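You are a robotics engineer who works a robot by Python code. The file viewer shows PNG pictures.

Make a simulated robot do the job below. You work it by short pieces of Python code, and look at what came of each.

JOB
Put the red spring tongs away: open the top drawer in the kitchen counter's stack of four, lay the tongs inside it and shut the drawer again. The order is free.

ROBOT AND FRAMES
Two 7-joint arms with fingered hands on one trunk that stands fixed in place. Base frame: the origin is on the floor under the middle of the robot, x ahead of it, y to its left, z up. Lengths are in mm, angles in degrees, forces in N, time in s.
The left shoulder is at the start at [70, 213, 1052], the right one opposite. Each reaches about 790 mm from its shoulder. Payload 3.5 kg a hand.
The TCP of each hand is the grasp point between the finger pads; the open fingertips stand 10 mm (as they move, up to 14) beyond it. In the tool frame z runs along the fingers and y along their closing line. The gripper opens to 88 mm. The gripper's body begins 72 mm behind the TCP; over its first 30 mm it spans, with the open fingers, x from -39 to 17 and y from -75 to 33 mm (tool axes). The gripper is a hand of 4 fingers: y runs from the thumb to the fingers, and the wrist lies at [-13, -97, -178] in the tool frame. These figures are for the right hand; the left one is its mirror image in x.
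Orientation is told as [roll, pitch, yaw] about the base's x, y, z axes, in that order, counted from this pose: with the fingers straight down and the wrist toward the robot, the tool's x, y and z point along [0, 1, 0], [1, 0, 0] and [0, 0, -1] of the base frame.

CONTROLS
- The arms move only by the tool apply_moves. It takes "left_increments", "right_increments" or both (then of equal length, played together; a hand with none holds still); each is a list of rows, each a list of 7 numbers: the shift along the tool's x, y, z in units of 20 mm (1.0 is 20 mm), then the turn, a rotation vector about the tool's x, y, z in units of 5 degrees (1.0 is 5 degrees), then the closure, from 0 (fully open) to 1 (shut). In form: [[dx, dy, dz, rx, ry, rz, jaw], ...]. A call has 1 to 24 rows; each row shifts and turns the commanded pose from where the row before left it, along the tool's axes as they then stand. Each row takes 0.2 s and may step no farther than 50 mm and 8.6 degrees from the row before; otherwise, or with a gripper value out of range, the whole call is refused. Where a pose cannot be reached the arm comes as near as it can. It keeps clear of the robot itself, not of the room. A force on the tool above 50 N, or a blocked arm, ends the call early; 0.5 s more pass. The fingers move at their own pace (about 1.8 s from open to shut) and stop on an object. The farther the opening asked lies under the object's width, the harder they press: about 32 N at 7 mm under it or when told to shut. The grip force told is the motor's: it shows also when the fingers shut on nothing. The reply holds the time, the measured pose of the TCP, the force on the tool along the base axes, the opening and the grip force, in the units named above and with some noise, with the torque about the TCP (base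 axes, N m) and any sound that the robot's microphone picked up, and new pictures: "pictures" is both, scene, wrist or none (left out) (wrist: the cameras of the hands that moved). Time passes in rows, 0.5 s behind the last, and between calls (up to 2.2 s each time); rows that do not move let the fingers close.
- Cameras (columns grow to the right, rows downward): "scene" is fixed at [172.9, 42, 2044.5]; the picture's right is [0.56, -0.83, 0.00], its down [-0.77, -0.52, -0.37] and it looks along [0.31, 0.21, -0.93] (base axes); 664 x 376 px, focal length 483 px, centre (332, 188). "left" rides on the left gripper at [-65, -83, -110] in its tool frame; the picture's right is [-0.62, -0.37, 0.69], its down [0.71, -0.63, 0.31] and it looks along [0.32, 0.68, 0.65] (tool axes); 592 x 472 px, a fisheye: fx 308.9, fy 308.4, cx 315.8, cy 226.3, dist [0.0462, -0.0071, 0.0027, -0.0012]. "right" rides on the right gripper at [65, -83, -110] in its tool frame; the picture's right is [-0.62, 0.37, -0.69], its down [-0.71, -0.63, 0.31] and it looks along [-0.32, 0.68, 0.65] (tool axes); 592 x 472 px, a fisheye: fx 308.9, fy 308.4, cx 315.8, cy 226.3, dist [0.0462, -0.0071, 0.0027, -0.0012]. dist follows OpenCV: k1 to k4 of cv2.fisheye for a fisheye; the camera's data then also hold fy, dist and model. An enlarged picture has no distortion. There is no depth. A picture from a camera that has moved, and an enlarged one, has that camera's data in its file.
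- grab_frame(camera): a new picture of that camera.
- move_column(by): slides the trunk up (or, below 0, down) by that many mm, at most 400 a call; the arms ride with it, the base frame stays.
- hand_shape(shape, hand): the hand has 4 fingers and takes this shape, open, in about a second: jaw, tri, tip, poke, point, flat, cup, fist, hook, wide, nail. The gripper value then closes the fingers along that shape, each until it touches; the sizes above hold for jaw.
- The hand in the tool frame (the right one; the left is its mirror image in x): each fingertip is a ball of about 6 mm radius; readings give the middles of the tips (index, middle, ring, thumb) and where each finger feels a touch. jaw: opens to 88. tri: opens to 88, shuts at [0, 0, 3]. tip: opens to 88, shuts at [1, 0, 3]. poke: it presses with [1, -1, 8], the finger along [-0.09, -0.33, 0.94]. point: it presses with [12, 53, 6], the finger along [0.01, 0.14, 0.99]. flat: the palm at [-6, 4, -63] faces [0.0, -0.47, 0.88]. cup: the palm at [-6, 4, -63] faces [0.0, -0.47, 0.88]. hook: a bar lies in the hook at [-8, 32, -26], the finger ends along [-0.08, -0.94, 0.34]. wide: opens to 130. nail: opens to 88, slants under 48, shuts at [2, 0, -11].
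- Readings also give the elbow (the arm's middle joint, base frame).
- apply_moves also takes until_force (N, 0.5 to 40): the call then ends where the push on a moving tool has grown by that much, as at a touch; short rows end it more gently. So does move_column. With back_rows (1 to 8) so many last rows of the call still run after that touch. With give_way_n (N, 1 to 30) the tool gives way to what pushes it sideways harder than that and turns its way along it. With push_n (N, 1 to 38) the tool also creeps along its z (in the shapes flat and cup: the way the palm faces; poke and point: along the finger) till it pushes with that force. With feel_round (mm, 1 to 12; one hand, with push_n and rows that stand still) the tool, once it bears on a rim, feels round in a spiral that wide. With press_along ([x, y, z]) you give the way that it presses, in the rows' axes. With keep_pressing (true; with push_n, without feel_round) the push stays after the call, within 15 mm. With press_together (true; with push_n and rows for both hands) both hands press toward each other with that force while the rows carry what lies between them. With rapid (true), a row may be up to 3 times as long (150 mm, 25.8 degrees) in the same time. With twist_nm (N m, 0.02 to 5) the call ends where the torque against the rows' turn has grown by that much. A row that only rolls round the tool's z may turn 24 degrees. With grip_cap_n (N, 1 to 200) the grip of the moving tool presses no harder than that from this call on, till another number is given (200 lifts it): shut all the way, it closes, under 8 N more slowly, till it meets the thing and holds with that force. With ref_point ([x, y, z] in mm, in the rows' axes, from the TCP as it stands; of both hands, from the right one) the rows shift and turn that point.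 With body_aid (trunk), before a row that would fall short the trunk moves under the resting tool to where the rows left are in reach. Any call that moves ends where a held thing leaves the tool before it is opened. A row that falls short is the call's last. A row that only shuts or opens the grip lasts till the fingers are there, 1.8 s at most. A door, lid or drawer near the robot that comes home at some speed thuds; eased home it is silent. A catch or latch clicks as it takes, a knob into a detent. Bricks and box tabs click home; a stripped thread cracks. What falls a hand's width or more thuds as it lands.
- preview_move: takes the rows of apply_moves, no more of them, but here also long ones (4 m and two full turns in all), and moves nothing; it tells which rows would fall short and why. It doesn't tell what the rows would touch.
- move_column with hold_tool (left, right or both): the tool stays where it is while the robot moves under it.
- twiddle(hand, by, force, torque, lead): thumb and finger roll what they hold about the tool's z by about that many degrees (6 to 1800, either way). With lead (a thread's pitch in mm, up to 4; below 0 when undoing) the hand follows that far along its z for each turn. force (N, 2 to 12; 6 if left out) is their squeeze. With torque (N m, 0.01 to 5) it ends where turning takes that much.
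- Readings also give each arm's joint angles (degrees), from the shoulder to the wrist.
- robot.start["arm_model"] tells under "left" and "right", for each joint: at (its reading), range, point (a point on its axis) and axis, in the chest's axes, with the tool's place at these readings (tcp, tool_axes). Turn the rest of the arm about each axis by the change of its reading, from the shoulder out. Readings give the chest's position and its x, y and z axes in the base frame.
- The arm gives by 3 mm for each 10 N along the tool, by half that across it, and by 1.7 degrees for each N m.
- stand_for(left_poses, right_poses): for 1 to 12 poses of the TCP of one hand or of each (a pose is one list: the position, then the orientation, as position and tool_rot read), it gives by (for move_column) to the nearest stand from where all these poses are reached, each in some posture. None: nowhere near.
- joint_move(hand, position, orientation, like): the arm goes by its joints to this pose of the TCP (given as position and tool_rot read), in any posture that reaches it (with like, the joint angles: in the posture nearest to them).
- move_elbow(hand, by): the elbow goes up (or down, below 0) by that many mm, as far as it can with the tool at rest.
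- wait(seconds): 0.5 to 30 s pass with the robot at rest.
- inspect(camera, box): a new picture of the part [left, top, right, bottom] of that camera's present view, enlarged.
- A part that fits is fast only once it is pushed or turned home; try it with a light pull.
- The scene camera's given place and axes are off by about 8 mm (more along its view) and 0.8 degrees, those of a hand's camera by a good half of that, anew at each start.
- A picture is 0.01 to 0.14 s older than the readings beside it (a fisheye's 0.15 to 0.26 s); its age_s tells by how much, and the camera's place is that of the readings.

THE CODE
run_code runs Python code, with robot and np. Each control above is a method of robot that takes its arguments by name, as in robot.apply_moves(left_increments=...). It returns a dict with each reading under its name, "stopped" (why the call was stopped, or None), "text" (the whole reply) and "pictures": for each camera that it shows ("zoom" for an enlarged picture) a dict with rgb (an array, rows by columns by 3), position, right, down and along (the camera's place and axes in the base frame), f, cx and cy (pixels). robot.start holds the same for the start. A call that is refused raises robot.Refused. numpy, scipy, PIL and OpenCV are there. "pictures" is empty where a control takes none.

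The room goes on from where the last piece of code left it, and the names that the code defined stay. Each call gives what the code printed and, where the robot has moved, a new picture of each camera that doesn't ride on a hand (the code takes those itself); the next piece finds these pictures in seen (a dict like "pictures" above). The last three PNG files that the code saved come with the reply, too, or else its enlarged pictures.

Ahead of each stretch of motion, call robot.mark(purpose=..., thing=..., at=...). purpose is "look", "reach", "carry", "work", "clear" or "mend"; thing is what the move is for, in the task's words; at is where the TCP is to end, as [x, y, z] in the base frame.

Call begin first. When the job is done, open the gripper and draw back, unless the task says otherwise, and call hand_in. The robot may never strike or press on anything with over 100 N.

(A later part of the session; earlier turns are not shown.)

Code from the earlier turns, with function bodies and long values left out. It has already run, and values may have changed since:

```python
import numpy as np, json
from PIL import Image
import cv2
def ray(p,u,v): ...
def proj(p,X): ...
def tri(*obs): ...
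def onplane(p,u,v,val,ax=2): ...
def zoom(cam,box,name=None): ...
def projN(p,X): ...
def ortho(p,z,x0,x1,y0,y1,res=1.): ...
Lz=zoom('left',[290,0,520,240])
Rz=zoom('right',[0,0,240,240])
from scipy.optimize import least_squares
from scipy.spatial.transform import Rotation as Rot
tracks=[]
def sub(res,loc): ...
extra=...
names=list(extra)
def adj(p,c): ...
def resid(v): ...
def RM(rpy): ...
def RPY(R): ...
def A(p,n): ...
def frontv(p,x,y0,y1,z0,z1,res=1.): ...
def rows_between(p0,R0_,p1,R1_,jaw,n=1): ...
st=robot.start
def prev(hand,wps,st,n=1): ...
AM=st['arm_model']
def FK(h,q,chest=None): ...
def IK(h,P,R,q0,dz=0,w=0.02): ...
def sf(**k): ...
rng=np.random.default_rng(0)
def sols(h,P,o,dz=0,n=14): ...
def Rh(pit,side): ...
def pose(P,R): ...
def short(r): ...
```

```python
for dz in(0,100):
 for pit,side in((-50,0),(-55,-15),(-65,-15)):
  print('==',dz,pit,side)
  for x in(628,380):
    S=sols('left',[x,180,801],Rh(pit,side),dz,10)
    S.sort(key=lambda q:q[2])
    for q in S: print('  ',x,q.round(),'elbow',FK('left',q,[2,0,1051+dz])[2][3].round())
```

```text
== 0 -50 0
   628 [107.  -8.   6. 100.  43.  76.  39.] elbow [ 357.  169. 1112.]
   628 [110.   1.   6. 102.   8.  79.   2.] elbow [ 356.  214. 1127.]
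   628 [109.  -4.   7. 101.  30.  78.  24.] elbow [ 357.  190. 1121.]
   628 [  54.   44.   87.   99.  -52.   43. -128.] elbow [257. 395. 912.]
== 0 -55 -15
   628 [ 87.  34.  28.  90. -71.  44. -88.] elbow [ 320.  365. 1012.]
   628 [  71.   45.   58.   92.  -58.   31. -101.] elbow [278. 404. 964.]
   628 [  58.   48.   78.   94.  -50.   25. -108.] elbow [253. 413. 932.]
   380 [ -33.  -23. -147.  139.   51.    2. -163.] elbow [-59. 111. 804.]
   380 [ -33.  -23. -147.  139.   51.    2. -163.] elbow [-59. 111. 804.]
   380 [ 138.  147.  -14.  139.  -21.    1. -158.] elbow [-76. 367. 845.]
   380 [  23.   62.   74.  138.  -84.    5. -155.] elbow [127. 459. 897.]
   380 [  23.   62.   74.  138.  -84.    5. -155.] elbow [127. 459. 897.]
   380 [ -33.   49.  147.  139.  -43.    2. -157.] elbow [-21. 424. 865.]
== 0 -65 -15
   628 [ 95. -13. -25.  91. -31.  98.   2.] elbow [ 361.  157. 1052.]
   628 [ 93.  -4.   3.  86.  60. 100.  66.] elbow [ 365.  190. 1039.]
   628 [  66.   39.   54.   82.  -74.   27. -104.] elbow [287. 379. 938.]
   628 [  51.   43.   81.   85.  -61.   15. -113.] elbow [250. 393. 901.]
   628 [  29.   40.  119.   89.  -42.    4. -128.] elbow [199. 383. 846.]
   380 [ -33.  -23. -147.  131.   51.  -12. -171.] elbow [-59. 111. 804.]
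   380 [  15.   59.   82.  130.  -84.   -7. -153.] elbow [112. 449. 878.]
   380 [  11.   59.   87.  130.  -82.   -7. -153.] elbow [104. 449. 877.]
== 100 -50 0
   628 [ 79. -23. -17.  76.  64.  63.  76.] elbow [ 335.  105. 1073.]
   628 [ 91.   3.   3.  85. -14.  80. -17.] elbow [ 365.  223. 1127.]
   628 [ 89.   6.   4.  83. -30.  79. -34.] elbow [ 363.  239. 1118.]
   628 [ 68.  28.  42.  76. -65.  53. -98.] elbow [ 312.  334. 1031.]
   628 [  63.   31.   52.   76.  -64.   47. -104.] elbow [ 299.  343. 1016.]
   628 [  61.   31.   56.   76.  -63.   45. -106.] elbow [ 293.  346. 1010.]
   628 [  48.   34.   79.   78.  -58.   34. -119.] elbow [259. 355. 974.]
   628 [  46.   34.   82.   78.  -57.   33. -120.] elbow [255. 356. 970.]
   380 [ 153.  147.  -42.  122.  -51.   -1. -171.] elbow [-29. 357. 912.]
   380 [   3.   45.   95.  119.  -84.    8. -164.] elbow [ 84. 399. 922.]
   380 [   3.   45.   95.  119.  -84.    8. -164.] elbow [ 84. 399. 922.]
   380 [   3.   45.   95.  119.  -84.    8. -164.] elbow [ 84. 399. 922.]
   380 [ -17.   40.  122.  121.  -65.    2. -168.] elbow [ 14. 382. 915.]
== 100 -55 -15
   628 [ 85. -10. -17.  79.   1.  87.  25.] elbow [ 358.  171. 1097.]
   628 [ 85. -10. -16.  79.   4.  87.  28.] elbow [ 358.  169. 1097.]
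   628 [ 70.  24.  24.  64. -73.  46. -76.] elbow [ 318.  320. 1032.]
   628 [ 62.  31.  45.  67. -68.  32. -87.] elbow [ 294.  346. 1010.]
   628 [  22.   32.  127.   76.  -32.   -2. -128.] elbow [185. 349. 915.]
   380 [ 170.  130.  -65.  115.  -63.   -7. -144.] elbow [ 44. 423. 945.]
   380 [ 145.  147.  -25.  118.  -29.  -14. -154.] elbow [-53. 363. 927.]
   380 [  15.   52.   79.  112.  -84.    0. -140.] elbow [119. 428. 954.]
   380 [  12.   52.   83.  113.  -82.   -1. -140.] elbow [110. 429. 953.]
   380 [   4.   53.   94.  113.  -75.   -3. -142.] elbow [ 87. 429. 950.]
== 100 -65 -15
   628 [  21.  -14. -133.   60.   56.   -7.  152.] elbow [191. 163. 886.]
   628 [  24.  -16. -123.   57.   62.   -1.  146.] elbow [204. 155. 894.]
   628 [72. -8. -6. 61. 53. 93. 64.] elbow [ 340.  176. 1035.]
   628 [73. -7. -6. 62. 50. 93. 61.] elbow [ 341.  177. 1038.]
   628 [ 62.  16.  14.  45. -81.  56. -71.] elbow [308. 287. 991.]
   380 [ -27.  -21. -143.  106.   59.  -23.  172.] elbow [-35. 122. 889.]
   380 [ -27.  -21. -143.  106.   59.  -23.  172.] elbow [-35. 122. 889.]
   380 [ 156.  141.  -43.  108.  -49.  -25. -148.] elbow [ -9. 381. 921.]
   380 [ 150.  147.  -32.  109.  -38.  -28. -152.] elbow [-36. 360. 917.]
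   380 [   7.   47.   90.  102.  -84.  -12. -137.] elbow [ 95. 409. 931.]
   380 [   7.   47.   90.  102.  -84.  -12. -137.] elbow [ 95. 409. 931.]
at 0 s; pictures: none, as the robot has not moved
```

```python
from scipy.interpolate import CubicSpline, PchipInterpolator
def path(st,wps,hand='left',step=36,astep=6.5,ease=True,nmax=24,j0=None):
    """wps: list of (pos,R,jaw). smooth curve through them -> rows, poses"""
    P=[np.array(st[hand+'_position'],float)];Rs=[RM(st[hand+'_tool_rot'])];J=[wps[0][2] if j0 is None else j0]
    for p,R,j in wps: P.append(np.array(p,float));Rs.append(RM(R) if len(np.shape(R))==1 else R);J.append(j)
    rv=np.array([Rot.from_matrix(R@Rs[0].T).as_rotvec() for R in Rs]);P=np.array(P)
    d=[max(np.linalg.norm(P[i+1]-P[i])/step,np.degrees(np.linalg.norm(rv[i+1]-rv[i]))/astep,1e-3) for i in range(len(P)-1)]
    s=np.r_[0,np.cumsum(d)];f=PchipInterpolator(s,np.c_[P,rv,J])
    n=min(nmax,int(np.ceil(s[-1]*1.05))+(2 if ease else 0))
    w=np.ones(n)
    if ease and n>=4: w[0]=w[-1]=0.35;w[1]=w[-2]=0.75
    ss=np.cumsum(w)/w.sum()*s[-1];rows=[];poses=[];p=P[0];R=Rs[0]
    for v in f(ss):
        R1_=Rot.from_rotvec(v[3:6]).as_matrix()@Rs[0]
        rows+=rows_between(p,R,v[:3],R1_,float(np.clip(v[6],0,1)));p=v[:3];R=R1_;poses.append((p,R))
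    rows=[[float(x) for x in r] for r in rows]
    return rows,poses
def chk(rows): 
    a=np.array(rows);return len(rows),round(np.linalg.norm(a[:,:3],axis=1).max()*20,1),round(np.linalg.norm(a[:,3:6],axis=1).max()*5,1)
def more(poses,wps,n=1,j=0):
    p,R=poses[-1];rows=[]
    for q,o in wps:
        R1_=RM(o) if len(np.shape(o))==1 else o
        rows+=rows_between(p,R,q,R1_,j,n);p=np.array(q,float);R=R1_
    return [[float(x) for x in r] for r in rows]
RH=Rh(-60,-15)
rows,poses=path(st,[([490,335,1125],Rh(-6,-2),0.1),([540,245,945],Rh(-28,-9),0.4),([562,178,808],RH,0.52)],j0=0)
print(chk(rows))
for p,R in poses: print(p.round(),RPY(R).round())
print(robot.preview_move(left_increments=rows+more(poses,[([629,176,801],RH),([540,176,801],RH),([450,176,801],RH),([400,176,801],RH),([365,176,801],RH)]))['text'])
```

```text
(18, np.float64(35.3), np.float64(6.5))
[ 390.  375. 1205.] [-0. -0. -0.]
[ 413.  369. 1192.] [-0. -1. -0.]
[ 442.  360. 1174.] [-1. -2. -0.]
[ 467.  350. 1154.] [-1. -4. -0.]
[ 485.  339. 1133.] [-2. -5. -0.]
[ 498.  327. 1109.] [-2. -7.  0.]
[ 508.  313. 1082.] [ -3. -10.  -0.]
[ 517.  299. 1053.] [ -5. -13.  -0.]
[ 524.  283. 1022.] [ -6. -17.  -0.]
[531. 268. 992.] [ -7. -21.  -0.]
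[537. 254. 962.] [ -8. -25.  -0.]
[542. 240. 935.] [ -9. -30.   0.]
[547. 227. 909.] [-10. -35.   0.]
[552. 215. 883.] [-11. -40.  -0.]
[556. 203. 858.] [-13. -46.  -0.]
[559. 191. 834.] [-14. -53.  -0.]
[561. 182. 816.] [-15. -58.  -0.]
[562. 178. 808.] [-15. -60.   0.]
every row is in reach
left fingertips at the last pose, as now bent (base frame): [[390.0, 170.0, 843.0], [394.0, 183.0, 842.0], [395.0, 198.0, 841.0], [341.0, 175.0, 757.0]]
at 0 s; pictures: scene
```

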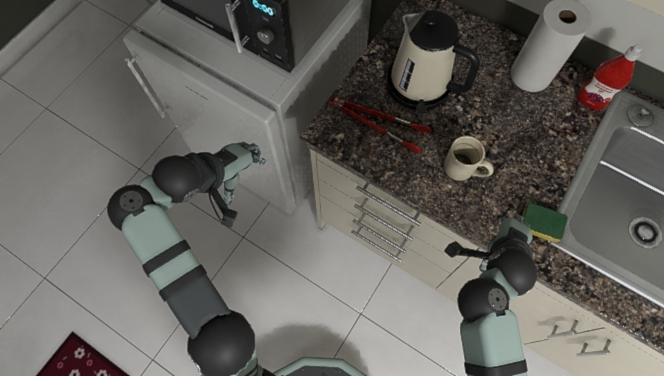

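```python
def rep(r,h='left'):
    print('stopped',r['stopped'])
    for k in r:
        if k.startswith(h+'_') or k in('time_s','chest position') or ('sound' in k) : print(' ',k,r[k])
    ex=[k for k in r if not k.startswith(('left_','right_')) and k not in('stopped','text','time_s','pictures','chest position','chest axes','trunk travel left (down, up)')]
    for k in ex: print(' *',k,r[k])
robot.mark(purpose='reach',thing='top drawer handle',at=[629,176,801])
r=robot.apply_moves(left_increments=rows);rep(r);cur=r
Lf=robot.grab_frame(camera='left')['pictures']['left'];Image.fromarray(Lf['rgb']).save('a.png')
R3=zoom('right',[0,80,170,300],'b.png')
S3=zoom('scene',[290,150,450,290],'c.png')
```

```text
stopped None
  time_s 5.0
  left_position [562.1, 176.3, 809.4]
  left_tool_rot [-14.9, -60.0, -0.2]
  left_ft_force [-0.2, -0.5, 0.3]
  left_torque [0.0, 0.02, 0.03]
  left_width 43.3
  left_grasp_force 0.0
  left_shape jaw
  left_fingertips [[-4.5, 27.6, 4.0], [9.2, 27.0, 2.8], [23.4, 28.8, 0.0], [-0.3, -29.1, 3.9]]
  left_joint angles [72.6, 43.5, 42.6, 103.0, -84.2, 32.1, -117.0]
  left_elbow [285.0, 400.8, 961.4]
  chest position [4.1, 1.5, 1052.1]
 * left joints allow a turn about the tool's z of [170.0, -80.0]
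at 5 s; pictures: scene, a.png, b.png, c.png
```

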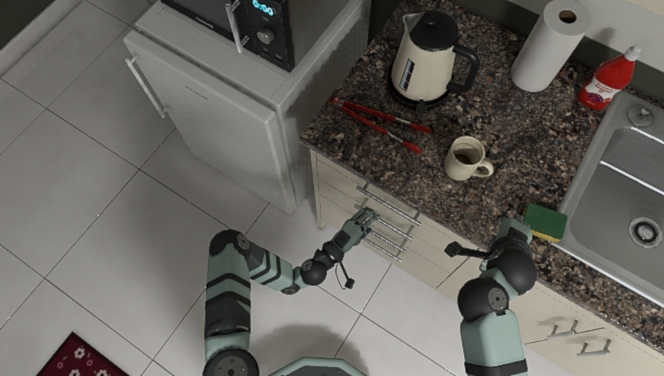

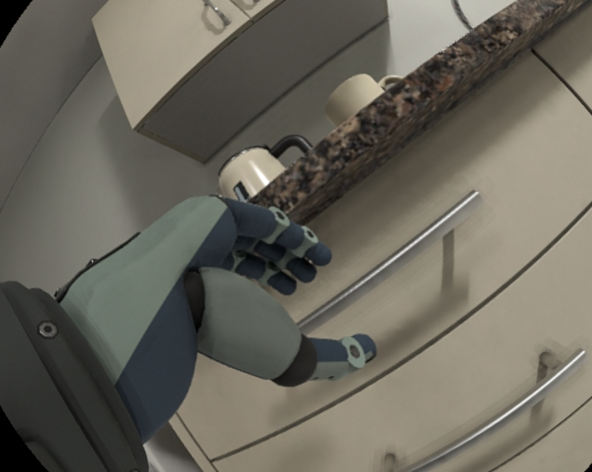

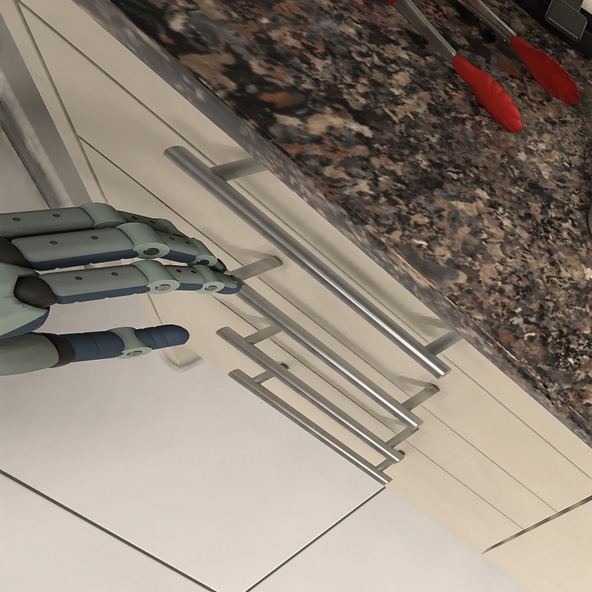

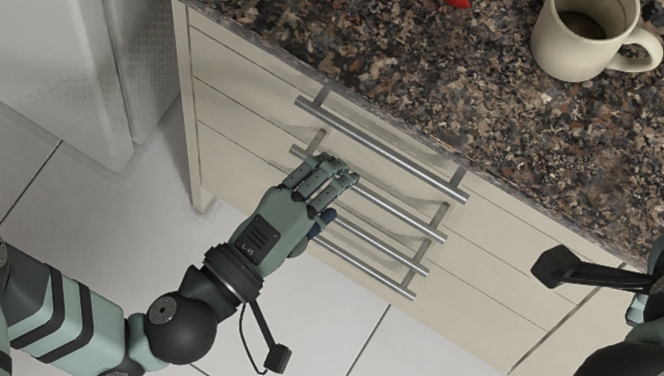

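```python
def draw(p,pts,name,scale=1,col=(0,255,0)):
    im=cv2.resize(p['rgb'],None,fx=scale,fy=scale,interpolation=cv2.INTER_CUBIC).copy()
    for X in pts:
        u,v=(proj(p,X)+.5)*scale-.5;cv2.circle(im,(int(round(u)),int(round(v))),3,col,1)
    Image.fromarray(im).save(name)
def tips(r,h='left'):
    return np.array(r[h+'_position'])+np.array(r[h+'_fingertips'])@RM(r[h+'_tool_rot']).T
bar=[np.array([624.5,271.9,801.4])*(1-t)+t*np.array([627.2,71.3,801.3]) for t in np.linspace(0,1,9)]
edge=[[626,y,875] for y in range(-50,300,30)]
T=tips(cur);print(T.round())
draw(Lf,bar+list(T)+edge,'a.png',2)
draw(A(R3,'r'),bar+list(T),'b.png')
draw(A(S3,'s'),bar+list(T),'c.png')
print(tri((Lf,477,196),(A(R3,'r'),445,373)), onplane(Lf,477,196,627,0), onplane(Lf,305,326,626,0))
```

```text
[[578. 171. 832.]
 [580. 184. 830.]
 [582. 199. 831.]
 [551. 175. 782.]]
(array([629.3,  72.1, 797.1]), [0.1, 0.1]) [627.   73.  797.2] [626.  223.2 797.3]
at 5 s; pictures: a.png, b.png, c.png
```

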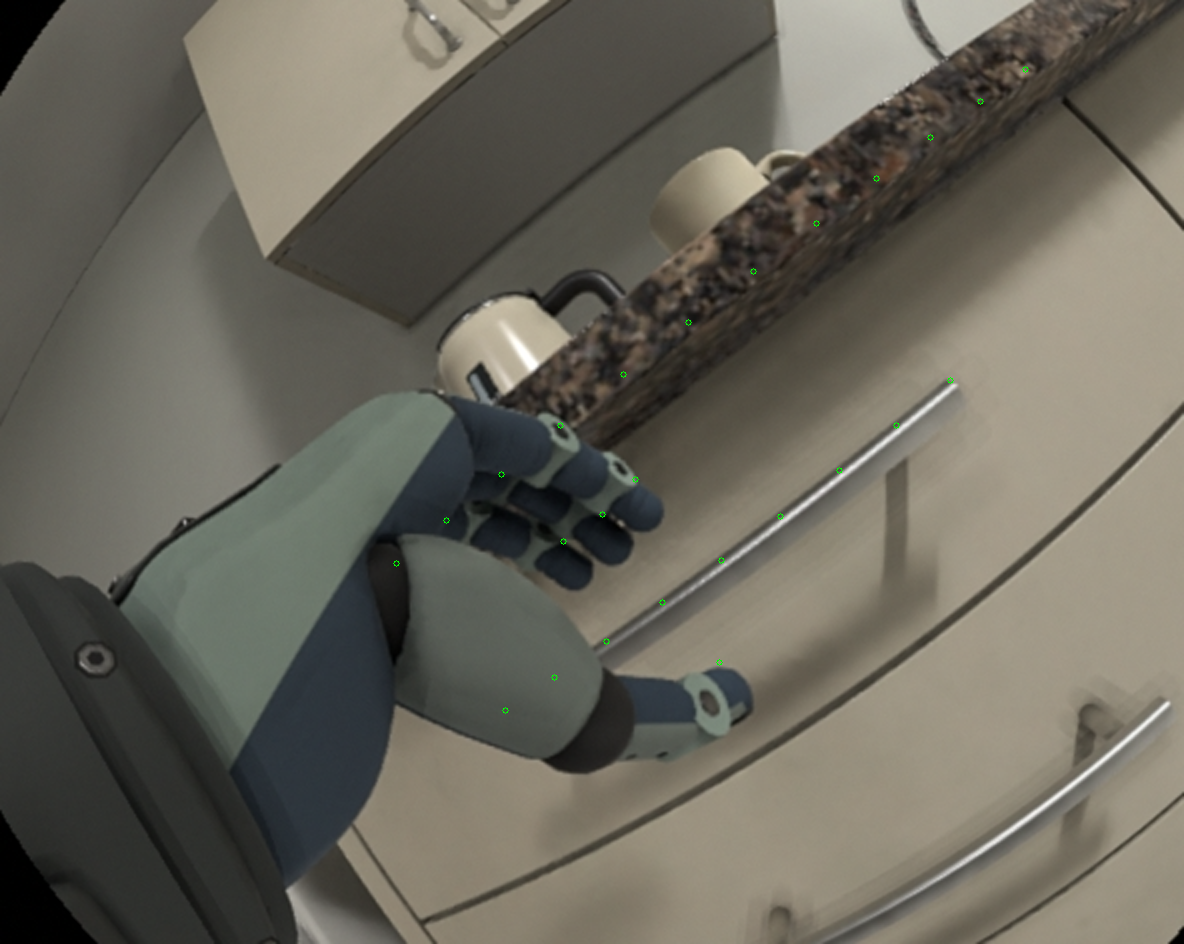

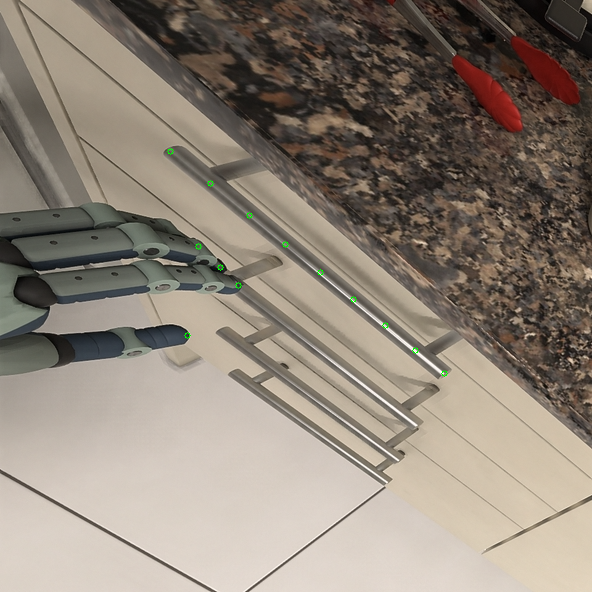

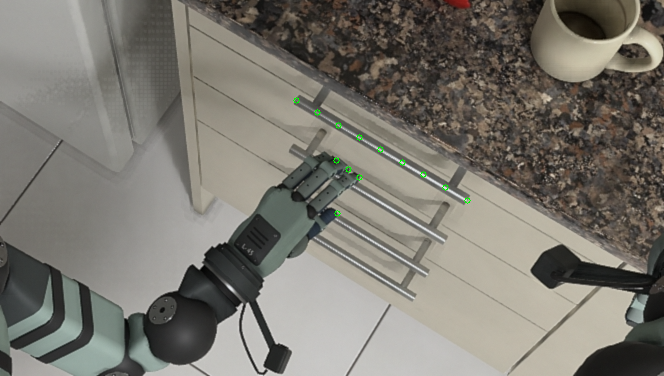

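```python
Lt=zoom('left',[255,210,405,390]);draw(Lt,T,'a.png',1.5)
Rt=zoom('right',[25,150,105,230]);draw(A(Rt,'r'),T,'b.png',1.5)
Stt=zoom('scene',[345,195,395,245]);draw(A(Stt,'s'),T,'c.png',1.5)
print(Lf['position'],Lf['right'],Lf['down'],Lf['along'])
print(cur['text'])
```

```text
[416.  143.1 798.8] [ 0.2558 -0.7779 -0.5739] [ 0.0994  0.6116 -0.7848] [0.9616 0.1437 0.2339]
time_s: 5.0
left_position: [562.1, 176.3, 809.4]
left_tool_rot: [-14.9, -60.0, -0.2]
left_ft_force: [-0.2, -0.5, 0.3]
left_torque: [0.0, 0.02, 0.03]
left_width: 43.3
left_grasp_force: 0.0
left_shape: jaw
left_fingertips: [[-4.5, 27.6, 4.0], [9.2, 27.0, 2.8], [23.4, 28.8, 0.0], [-0.3, -29.1, 3.9]]
left_joint angles: [72.6, 43.5, 42.6, 103.0, -84.2, 32.1, -117.0]
left_elbow: [285.0, 400.8, 961.4]
right_position: [539.5, -75.1, 1164.1]
right_tool_rot: [-0.1, 0.0, 0.1]
right_ft_force: [0.1, 0.6, -0.4]
right_torque: [-0.04, 0.01, -0.01]
right_width: 87.6
right_grasp_force: 0.0
right_shape: jaw
right_fingertips: [[5.0, 49.2, 1.4], [-8.3, 49.9, 3.4], [-23.3, 49.8, -0.3], [0.6, -49.5, 1.1]]
right_joint angles: [157.1, 4.1, 47.4, 72.4, 59.9, -40.1, -22.3]
right_elbow: [205.4, -214.3, 1316.6]
left joints allow a turn about the tool's z of: [170.0, -80.0]
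trunk travel left (down, up): [-615.0, 225.0]
chest position: [4.1, 1.5, 1052.1]
chest axes: [[1.0, 0.0, -0.003], [0.0, 1.0, -0.0009], [0.003, 0.0009, 1.0]]
at 5 s; pictures: a.png, b.png, c.png
```

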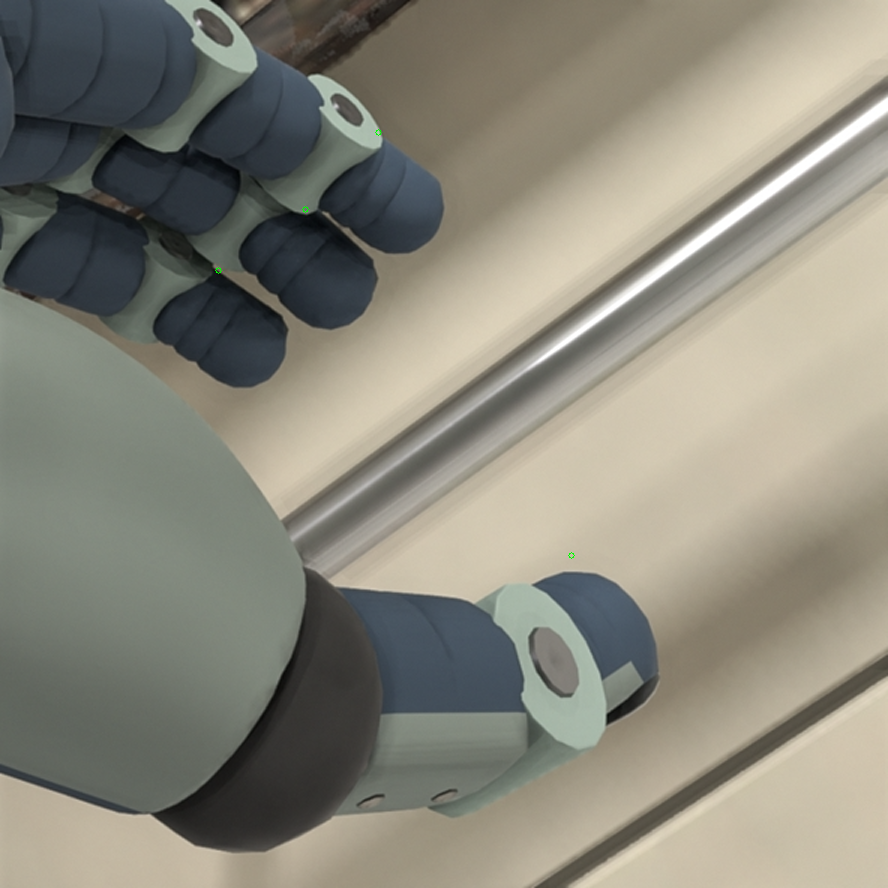

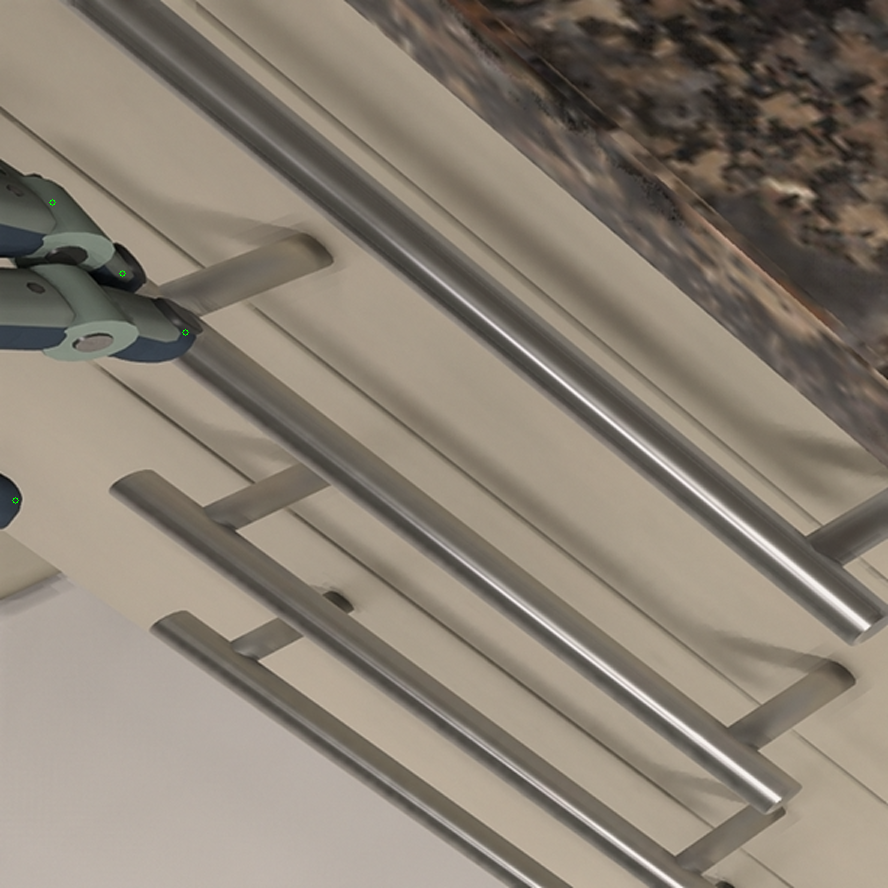

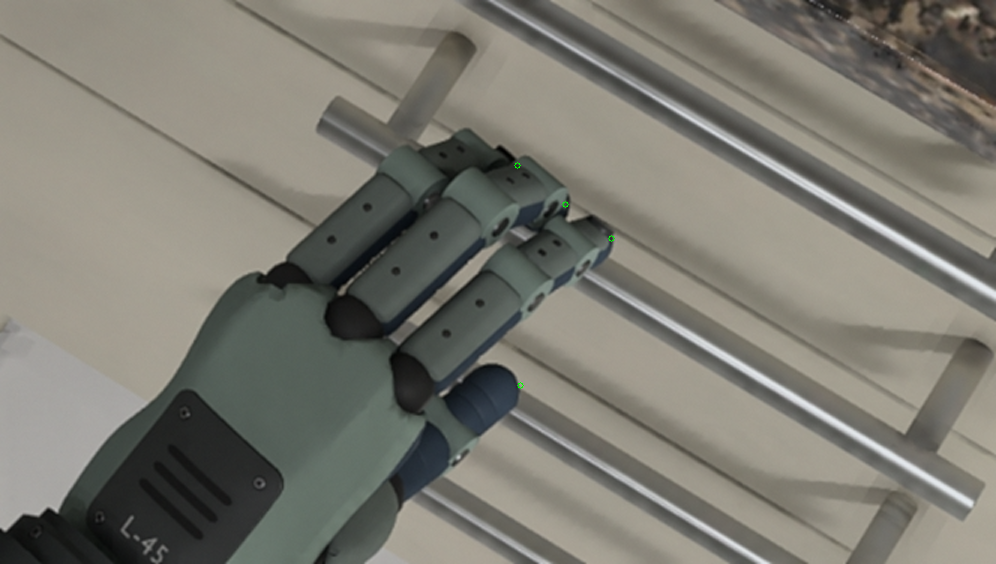

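```python
def adjc(p,c):
    B=np.array([p['right'],p['down'],p['along']]).T
    return adj(p,np.r_[B@c[:3],B@c[3:]])
def un(u,v,s=1.5): return ((u+.5)/s-.5,(v+.5)/s-.5)
known=[('l',Lt,*un(397,207),T[0],4),('l',Lt,*un(331,283),T[1],4),('l',Lt,*un(243,343),T[2],4),('l',Lt,*un(592,640),T[3],6),
       ('r',Rt,*un(167,333),T[0],3),('r',Rt,*un(-10,500),T[3],5),('s',Stt,*un(590,243),T[0],3),('s',Stt,*un(492,391),T[3],3)]
extra2={k:list(v) for k,v in extra.items()}
extra2['h1r']+=[('l',Lf,477,196),('r',Rt,*un(872,629))]
extra2['h2r']+=[('l',Lf,583,354),('r',Rt,*un(783,803)),('s',Stt,*un(972,502))]
extra2['h2l']+=[('s',Stt,*un(327,114))]
extra2['pb2r']+=[('l',Lf,546,358),('r',Rt,*un(840,675)),('s',Stt,*un(975,352))]
extra2['pb2l']+=[('l',Lf,390,459),('r',Rt,*un(315,250)),('s',Stt,*un(458,46))]
alltr=tracks[::2]+[extra2[n] for n in names];nt=len(tracks[::2])
X0=np.array([tri(*[o[1:] for o in t])[0] for t in alltr])
def resid2(v):
    C=dict(zip('slr',v[:18].reshape(3,6)));zc=v[18];X=v[19:].reshape(-1,3);out=[];cache={}
    def G(p,nm):
        if id(p) not in cache: cache[id(p)]=adjc(p,C[nm])
        return cache[id(p)]
    for i,t in enumerate(alltr):
        for nm,p,u,w in t: out+=list((proj(G(p,nm),X[i])-[u,w])/(1.0 if i<nt else (1.0 if p is Lf else 2.5)))
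    for nm,p,u,w,Xk,sg in known: out+=list((proj(G(p,nm),Xk)-[u,w])/sg)
    out+=list((X[:nt,2]-zc)/0.3)
    out+=list(C['s']/[6,6,10,.6,.6,.6])+list(C['l']/[4,4,5,.4,.4,.4])+list(C['r']/[4,4,5,.4,.4,.4])
    E=dict(zip(names,X[nt:]))
    for uv in(un(300,548),un(880,132)):
        o,d=ray(G(Lt,'l'),*uv);n=np.cross(d,E['h1r']-E['h1l']);out.append((o-E['h1l'])@n/np.linalg.norm(n)/0.7)
    for a in'234': out+=list((E['h1l'][:2]-E['h%sl'%a][:2])/1.)+list((E['h1r'][:2]-E['h%sr'%a][:2])/1.)
    for a in'1234': out.append(E['h%sl'%a][2]-E['h%sr'%a][2])
    return np.array(out)
sol=least_squares(resid2,np.r_[np.zeros(18),903,X0.ravel()],loss='soft_l1',max_nfev=40)
CAL2=dict(zip('slr',sol.x[:18].reshape(3,6)));print({k:v.round(2) for k,v in CAL2.items()},sol.x[18],np.sqrt(np.mean(sol.fun**2)))
for n,x in zip(names,sol.x[19:].reshape(-1,3)[nt:]):print(n,x.round(1))
def A(p,n): return adjc(p,CAL2[n])
for nm,p,u,w,Xk,sg in known: print(nm,(proj(A(p,nm),Xk)-[u,w]).round(1))
```

```text
{'s': array([ 3.900e-01, -5.320e+00,  1.061e+01,  1.000e-02, -9.000e-02,
        1.030e+00]), 'l': array([ -2.62, -10.28,  -1.88,  -0.36,   0.07,   0.24]), 'r': array([ 2.54,  0.02,  2.41, -0.23,  0.38,  0.49])} 911.1680336933545 0.380565566066759
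h1l [627.1 267.5 805.1]
h1r [628.   67.9 804.7]
h2l [627.3 267.2 659.2]
h2r [627.8  68.  659. ]
h3l [627.  267.4 513.5]
h3r [628.   67.9 513.4]
h4l [627.  267.5 386.7]
h4r [628.   67.9 386.7]
pb2l [665.1 247.7 657.2]
pb2r [664.7  87.4 656.9]
tipn [754.3 157.8 926.3]
tipf [821.7 164.1 925.1]
hinge [761.2 418.4 941.8]
ksw [848.7 212.1 949.2]
l [ 0.9 -1.2]
l [-3.2 -1.8]
l [-2.5 -2.8]
l [2.5 2.6]
r [-7.1  0.7]
r [-1.5  2.4]
s [ 0.1 -0.5]
s [ 5.1 -0.2]
at 5 s; pictures: none, as the robot has not moved
```

```python
rows,poses=path(cur,[([631,173,803.5],RH,0.52)],step=24)
rows+=[[0,0,0,0,0,0,1.0]]
print(chk(rows), robot.preview_move(left_increments=rows+more(poses,[([540,173,803.5],RH),([450,173,803.5],RH),([400,173,803.5],RH),([365,173,803.5],RH)]))['text'])
robot.mark(purpose='reach',thing='top drawer handle',at=[631,173,803.5])
r=robot.apply_moves(left_increments=rows);rep(r);cur=r
Lf2=robot.grab_frame(camera='left')['pictures']['left'];Image.fromarray(Lf2['rgb']).save('a.png')
zoom('left',[255,210,405,390],'b.png');zoom('right',[20,100,140,240],'c.png');
```

```text
(7, np.float64(16.5), np.float64(0.0)) every row is in reach
left fingertips at the last pose, as now bent (base frame): [[381.0, 168.0, 825.0], [383.0, 181.0, 823.0], [384.0, 196.0, 823.0], [353.0, 173.0, 775.0]]
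stopped None
  time_s 8.9
  left_position [634.5, 173.6, 797.1]
  left_tool_rot [-14.4, -59.6, -0.4]
  left_ft_force [7.0, 0.1, -1.6]
  left_torque [-0.05, -0.01, -0.05]
  left_width 3.0
  left_grasp_force 32.2
  left_shape jaw
  left_fingertips [[-6.7, 6.7, 3.0], [6.6, 2.5, 0.6], [23.1, 1.5, -0.8], [-1.9, -2.8, 1.4]]
  left_touch [[-6.2, 8.0, -2.9], [4.0, 5.4, -3.6], [23.1, 5.0, -9.2], [-2.3, -1.3, -4.1]]
  left_joint angles [69.9, 40.3, 54.3, 86.7, -66.4, 30.4, -102.4]
  left_elbow [290.2, 385.0, 952.8]
  chest position [4.5, 0.6, 1052.5]
 * left joints allow a turn about the tool's z of [180.0, -160.0]
at 9 s; pictures: scene, a.png, b.png, c.png
```

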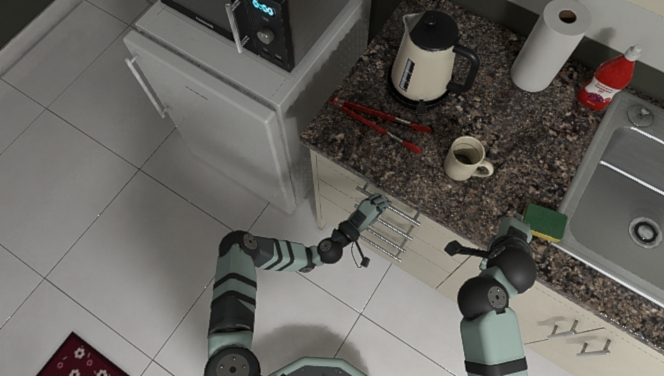

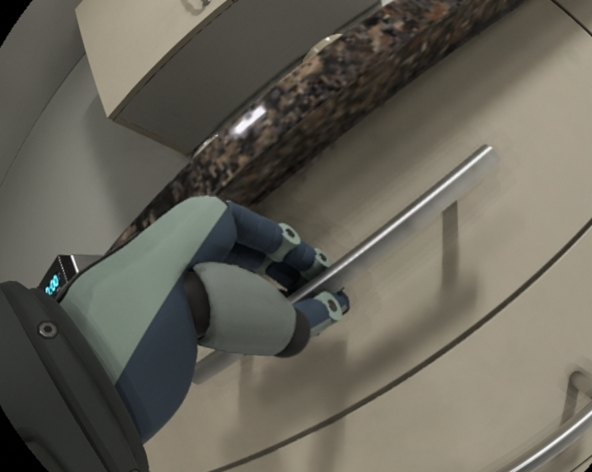

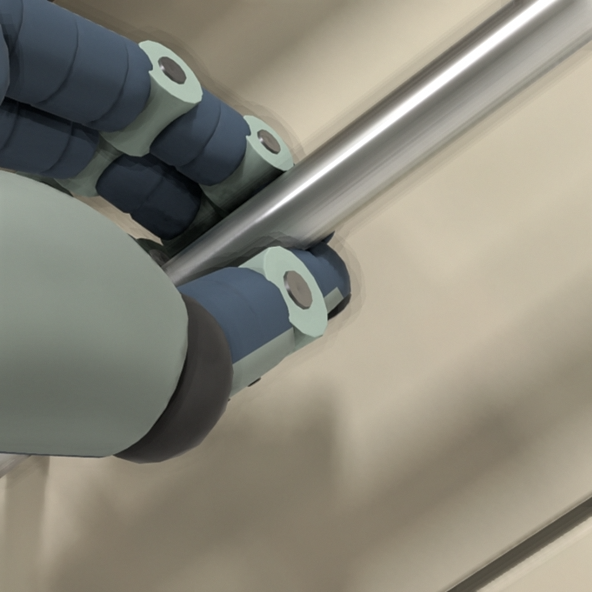

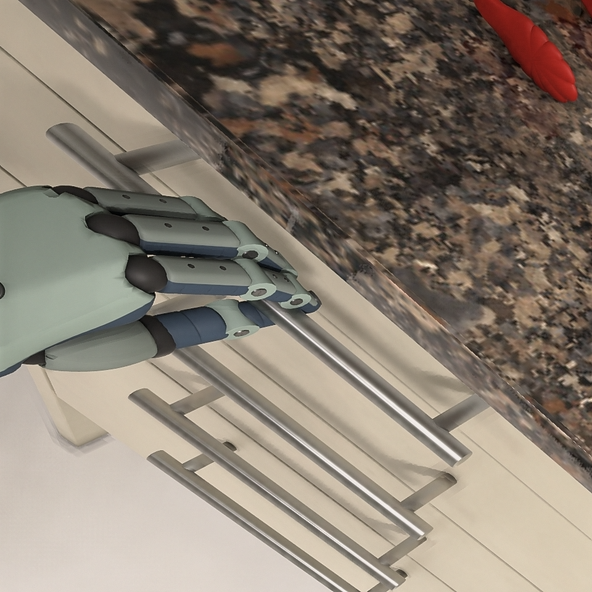

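```python
p0=np.array(cur['left_position']);Rc=RM(cur['left_tool_rot'])
for d in(250,265,280,295):
    e=p0-[d,0,0]
    rr=more([(p0,Rc)],[(e,Rc)],8,1)+more([(e,Rc)],[(e+[-20,0,15],Rc),(e+[-25,5,60],Rh(-52,-15)),(e+[0,20,130],Rh(-35,-12)),([480,250,1000],Rh(-20,-5)),([700,300,1000],[0,-12,6]),([775,310,925],[0,-12,6])],2,0)
    print(d,short(robot.preview_move(left_increments=rr)))
```

```text
250 left hand would fall short: row 11, 12, 13, 14, 15, 16, 17, 18, 19 (row 11: joint 4 at its end (1 is at the shoulder); short by 11.0 mm and 2.0 degrees; another posture of the arm reaches the last pose; with body_aid the robot looks for a place from which the 
265 left hand would fall short: row 11, 12, 13, 14, 15, 16, 17, 18, 19 (row 11: joint 4, 5 at its end (1 is at the shoulder); short by 14.0 mm and 2.0 degrees; another posture of the arm reaches the last pose; with body_aid the robot looks for a place from which t
280 left hand would fall short: row 11, 12, 13, 14, 15, 16, 17, 18, 19, 20 (row 11: joint 4, 5 at its end (1 is at the shoulder); short by 17.0 mm and 3.0 degrees; another posture of the arm reaches the last pose; with body_aid the robot looks for a place from whi
295 left hand would fall short: row 11, 12, 13, 14, 15, 16, 17, 18, 19, 20 (row 11: joint 4, 5 at its end (1 is at the shoulder); short by 19.0 mm and 3.0 degrees; another posture of the arm reaches the last pose; with body_aid the robot looks for a place from whi
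at 9 s; pictures: scene
```

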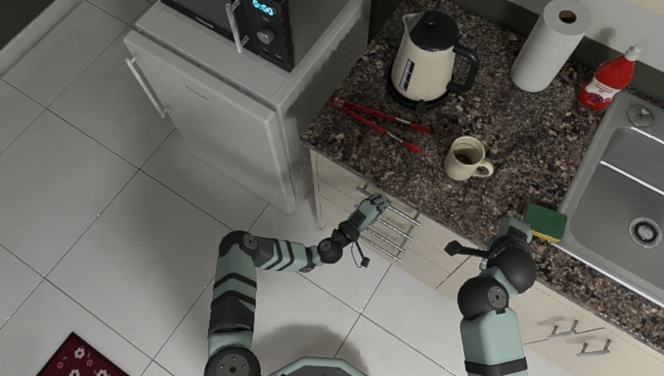

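```python
def wr(p,R): return np.array(p)+R@np.array([13,-97,-178])
sh=np.array([72,213,1052])
for d in(255,270):
  e=p0-[d,0,0]
  for k,(dy,sd,pt) in enumerate([(110,-30,-55),(140,-30,-55),(110,-42,-60),(150,-40,-50),(170,-25,-60)]):
    W=[(e+[-24,0,14],Rc),(e+[-30,dy*.45,45],Rh(-60,(sd-15)/2)),(e+[-25,dy*.85,105],Rh(pt,sd)),(e+[40,dy,160],Rh(pt+12,sd+5)),([540,320,1000],Rh(-28,-12)),([700,315,1000],RM([0,-12,6])),([775,310,925],RM([0,-12,6]))]
    rr=more([(p0,Rc)],[(e,Rc)],6,1)+more([(e,Rc)],W,2,0)
    print(d,dy,sd,pt,[int(np.linalg.norm(wr(*w)-sh)) for w in W],short(robot.preview_move(left_increments=rr))[:170])
```

```text
255 110 -30 -55 [255, 249, 236, 236, 344, 515, 579] left hand would fall short: row 12, 13, 14, 15, 16 (row 12: joint 4 at its end (1 is at the shoulder); short by 38.0 mm and 4.0 degrees; another posture of the arm reache
255 140 -30 -55 [255, 254, 253, 257, 344, 515, 579] every row is in reach
255 110 -42 -60 [255, 262, 281, 273, 344, 515, 579] every row is in reach
255 150 -40 -50 [255, 268, 283, 294, 344, 515, 579] every row is in reach
255 170 -25 -60 [255, 255, 266, 266, 344, 515, 579] every row is in reach
270 110 -30 -55 [250, 244, 230, 226, 344, 515, 579] left hand would fall short: row 11, 12, 13, 14, 15, 16, 17, 18 (row 11: joint 4 at its end (1 is at the shoulder); short by 23.0 mm and 3.0 degrees; another posture of th
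270 140 -30 -55 [250, 249, 248, 248, 344, 515, 579] every row is in reach
270 110 -42 -60 [250, 257, 274, 263, 344, 515, 579] every row is in reach
270 150 -40 -50 [250, 262, 277, 284, 344, 515, 579] left hand would fall short: row 16, 17, 18, 19, 20 (row 16: joint 2, 3 at its end (1 is at the shoulder); short by 39.0 mm and 7.0 degrees; another posture of the arm rea
270 170 -25 -60 [250, 250, 261, 257, 344, 515, 579] every row is in reach
at 9 s; pictures: scene
```

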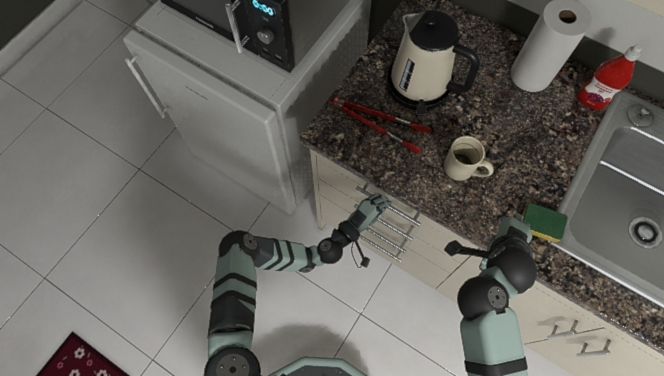

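```python
steps=[4,9,15,20,22,22,22,22,22,22,22,22,18,12,7,4];print(sum(steps))
dv=Rc.T@np.array([-1,0,0.])
rows=[[float(x) for x in dv*s_/20]+[0,0,0,1.0] for s_ in steps]
robot.mark(purpose='work',thing='top drawer',at=[float(x) for x in p0-[265,0,0]])
r=robot.apply_moves(left_increments=rows,give_way_n=10);rep(r);cur=r
S4=zoom('scene',[255,140,475,340],'a.png');Rf=robot.grab_frame(camera='right')['pictures']['right'];Lf3=robot.grab_frame(camera='left')['pictures']['left']
Image.fromarray(np.hstack([Lf3['rgb'],Rf['rgb']])).save('b.png')
```

```text
265
stopped None
  time_s 12.4
  left_position [368.3, 173.5, 796.8]
  left_tool_rot [-14.4, -59.6, -0.4]
  left_ft_force [3.8, 1.4, -5.2]
  left_torque [0.01, -0.02, -0.03]
  left_width 2.8
  left_grasp_force 32.1
  left_shape jaw
  left_fingertips [[-4.6, 6.1, 2.2], [5.8, 0.8, 1.1], [22.9, -0.5, -3.0], [-2.2, -2.3, -0.1]]
  left_touch [[-5.7, 6.7, -4.0], None, [23.8, 7.8, -14.6], [-2.3, -0.9, -5.0]]
  left_joint angles [16.4, 58.6, 77.9, 134.7, -84.9, -3.1, -157.1]
  left_elbow [110.0, 450.2, 879.0]
  chest position [5.0, 0.6, 1051.6]
 * left joints allow a turn about the tool's z of [40.0, -50.0]
at 12 s; pictures: scene, a.png, b.png
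```

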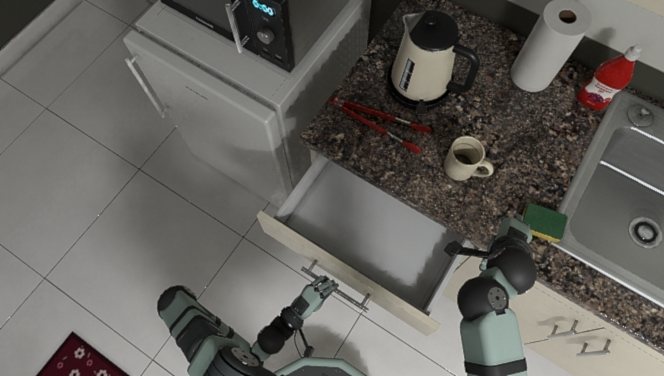

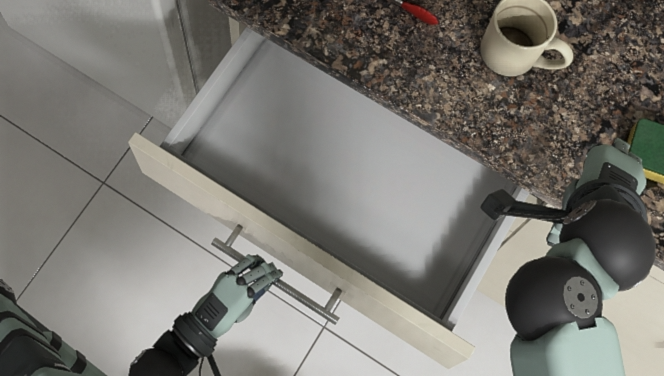

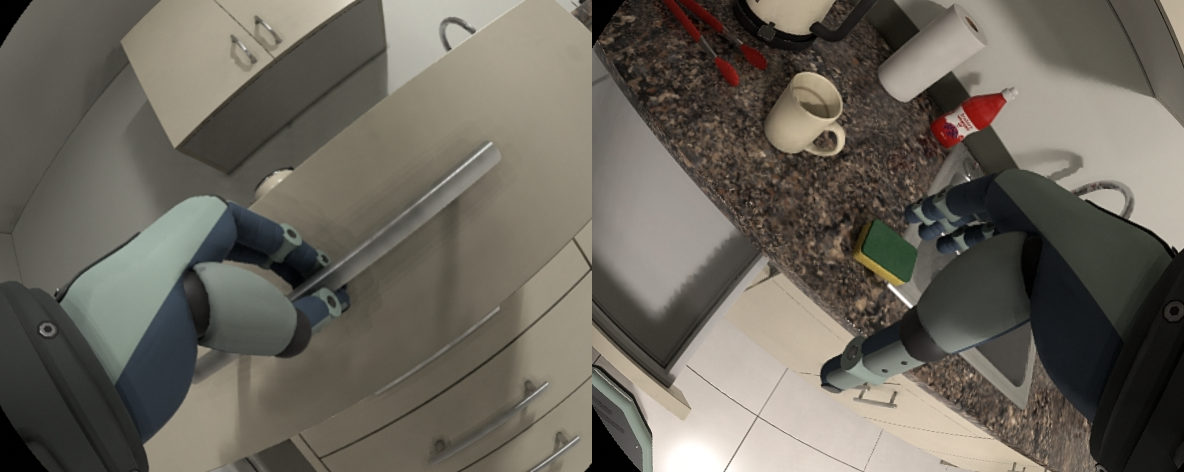

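```python
R5=zoom('right',[0,230,190,430],'a.png');S5=zoom('scene',[395,230,475,340],'b.png');S6=zoom('scene',[250,140,350,240],'c.png')
```

```text
at 12 s; pictures: a.png, b.png, c.png
```

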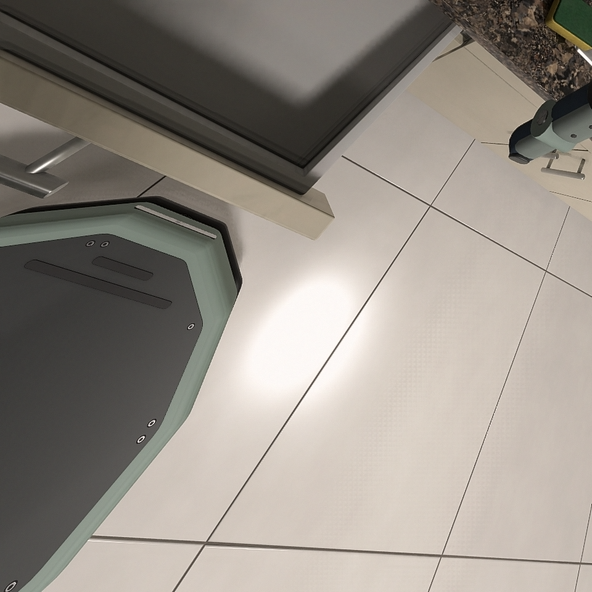

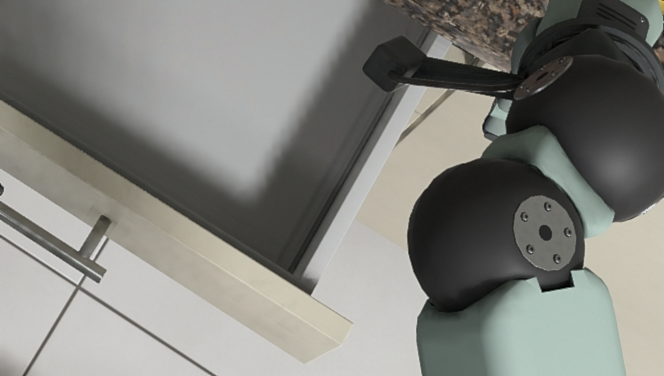

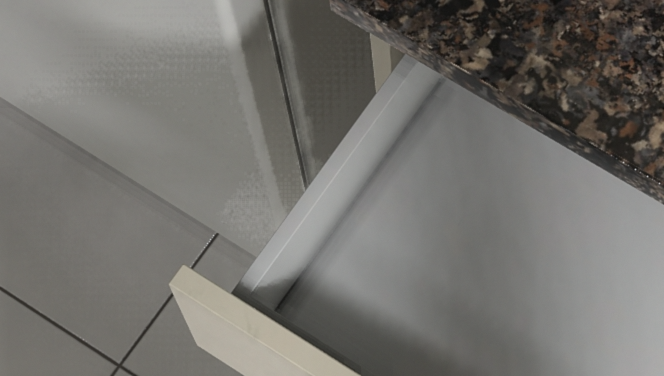

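```python
a5,b5,c6=A(R5,'r'),A(S5,'s'),A(S6,'s')
print('front top right inner',tri((a5,334,217),(b5,352,323)))
print('front top right outer',tri((a5,315,240),(b5,341,344)))
print('bar right end',tri((a5,57,190),(b5,102,276)))
for z in(872,878): print('front top left',onplane(c6,183,266,z),onplane(c6,169,285,z))
for z in(830,845,860): print(z,'L wall top inner',onplane(c6,253,289,z),onplane(c6,417,62,z),'R wall top inner',onplane(b5,303,276,z),onplane(a5,308,168,z))
for z in(745,760,775): print(z,'L floor seam',onplane(c6,277,311,z),onplane(c6,445,79,z),'R',onplane(b5,293,268,z),onplane(a5,305,160,z))
Sz2=zoom('scene',[295,60,535,230])
o1=ortho(A(Sz2,'s'),926,700,900,120,460,0.4);o2=ortho(A(Lz,'l'),926,700,900,120,460,0.4);o3=ortho(A(Rz,'r'),926,700,900,120,460,0.4)
def grid(o,x1,y1,res):
    o=o.copy()
    for x in range(700,1000,20):
        rr_=int((x1-x)/res)
        if 0<=rr_<o.shape[0]: o[rr_,::4]=(0,255,0);cv2.putText(o,str(x),(2,rr_-2),0,0.4,(255,255,0))
    for y in range(-100,600,20):
        c=int((y1-y)/res)
        if 0<=c<o.shape[1]: o[::4,c]=(0,255,0);cv2.putText(o,str(y),(c+2,12),0,0.4,(255,255,0))
    return o
for n,o in zip('abc',(o1,o2,o3)): Image.fromarray(grid(o,900,460,.4)).save(n+'.png')
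```

```text
front top right inner (array([417.3, -92.7, 867. ]), [0.2, 0.2])
front top right outer (array([400.3, -92.4, 870.3]), [0.1, 0.1])
bar right end (array([361.6,  69.3, 799.6]), [0.5, 0.5])
front top left [415.9 427.4 872. ] [399.8 427.3 872. ]
front top left [414.7 425.4 878. ] [398.7 425.4 878. ]
830 L wall top inner [437.1 389.8 830. ] [645.9 389.5 830. ] R wall top inner [434.5 -52.2 830. ] [436.2 -47.6 830. ]
845 L wall top inner [433.9 385.5 845. ] [640.1 385.2 845. ] R wall top inner [431.4 -51.  845. ] [437.  -46.4 845. ]
860 L wall top inner [430.7 381.3 860. ] [634.3 381.  860. ] R wall top inner [428.2 -49.8 860. ] [437.8 -45.1 860. ]
745 L floor seam [450.7 389.  745. ] [678.2 387.1 745. ] R [453.6 -49.9 745. ] [436.5 -45.4 745. ]
760 L floor seam [447.6 385.  760. ] [672.4 383.1 760. ] R [450.4 -48.7 760. ] [437.2 -44.5 760. ]
775 L floor seam [444.5 381.  775. ] [666.6 379.2 775. ] R [447.2 -47.6 775. ] [437.9 -43.5 775. ]
at 12 s; pictures: a.png, b.png, c.png
```

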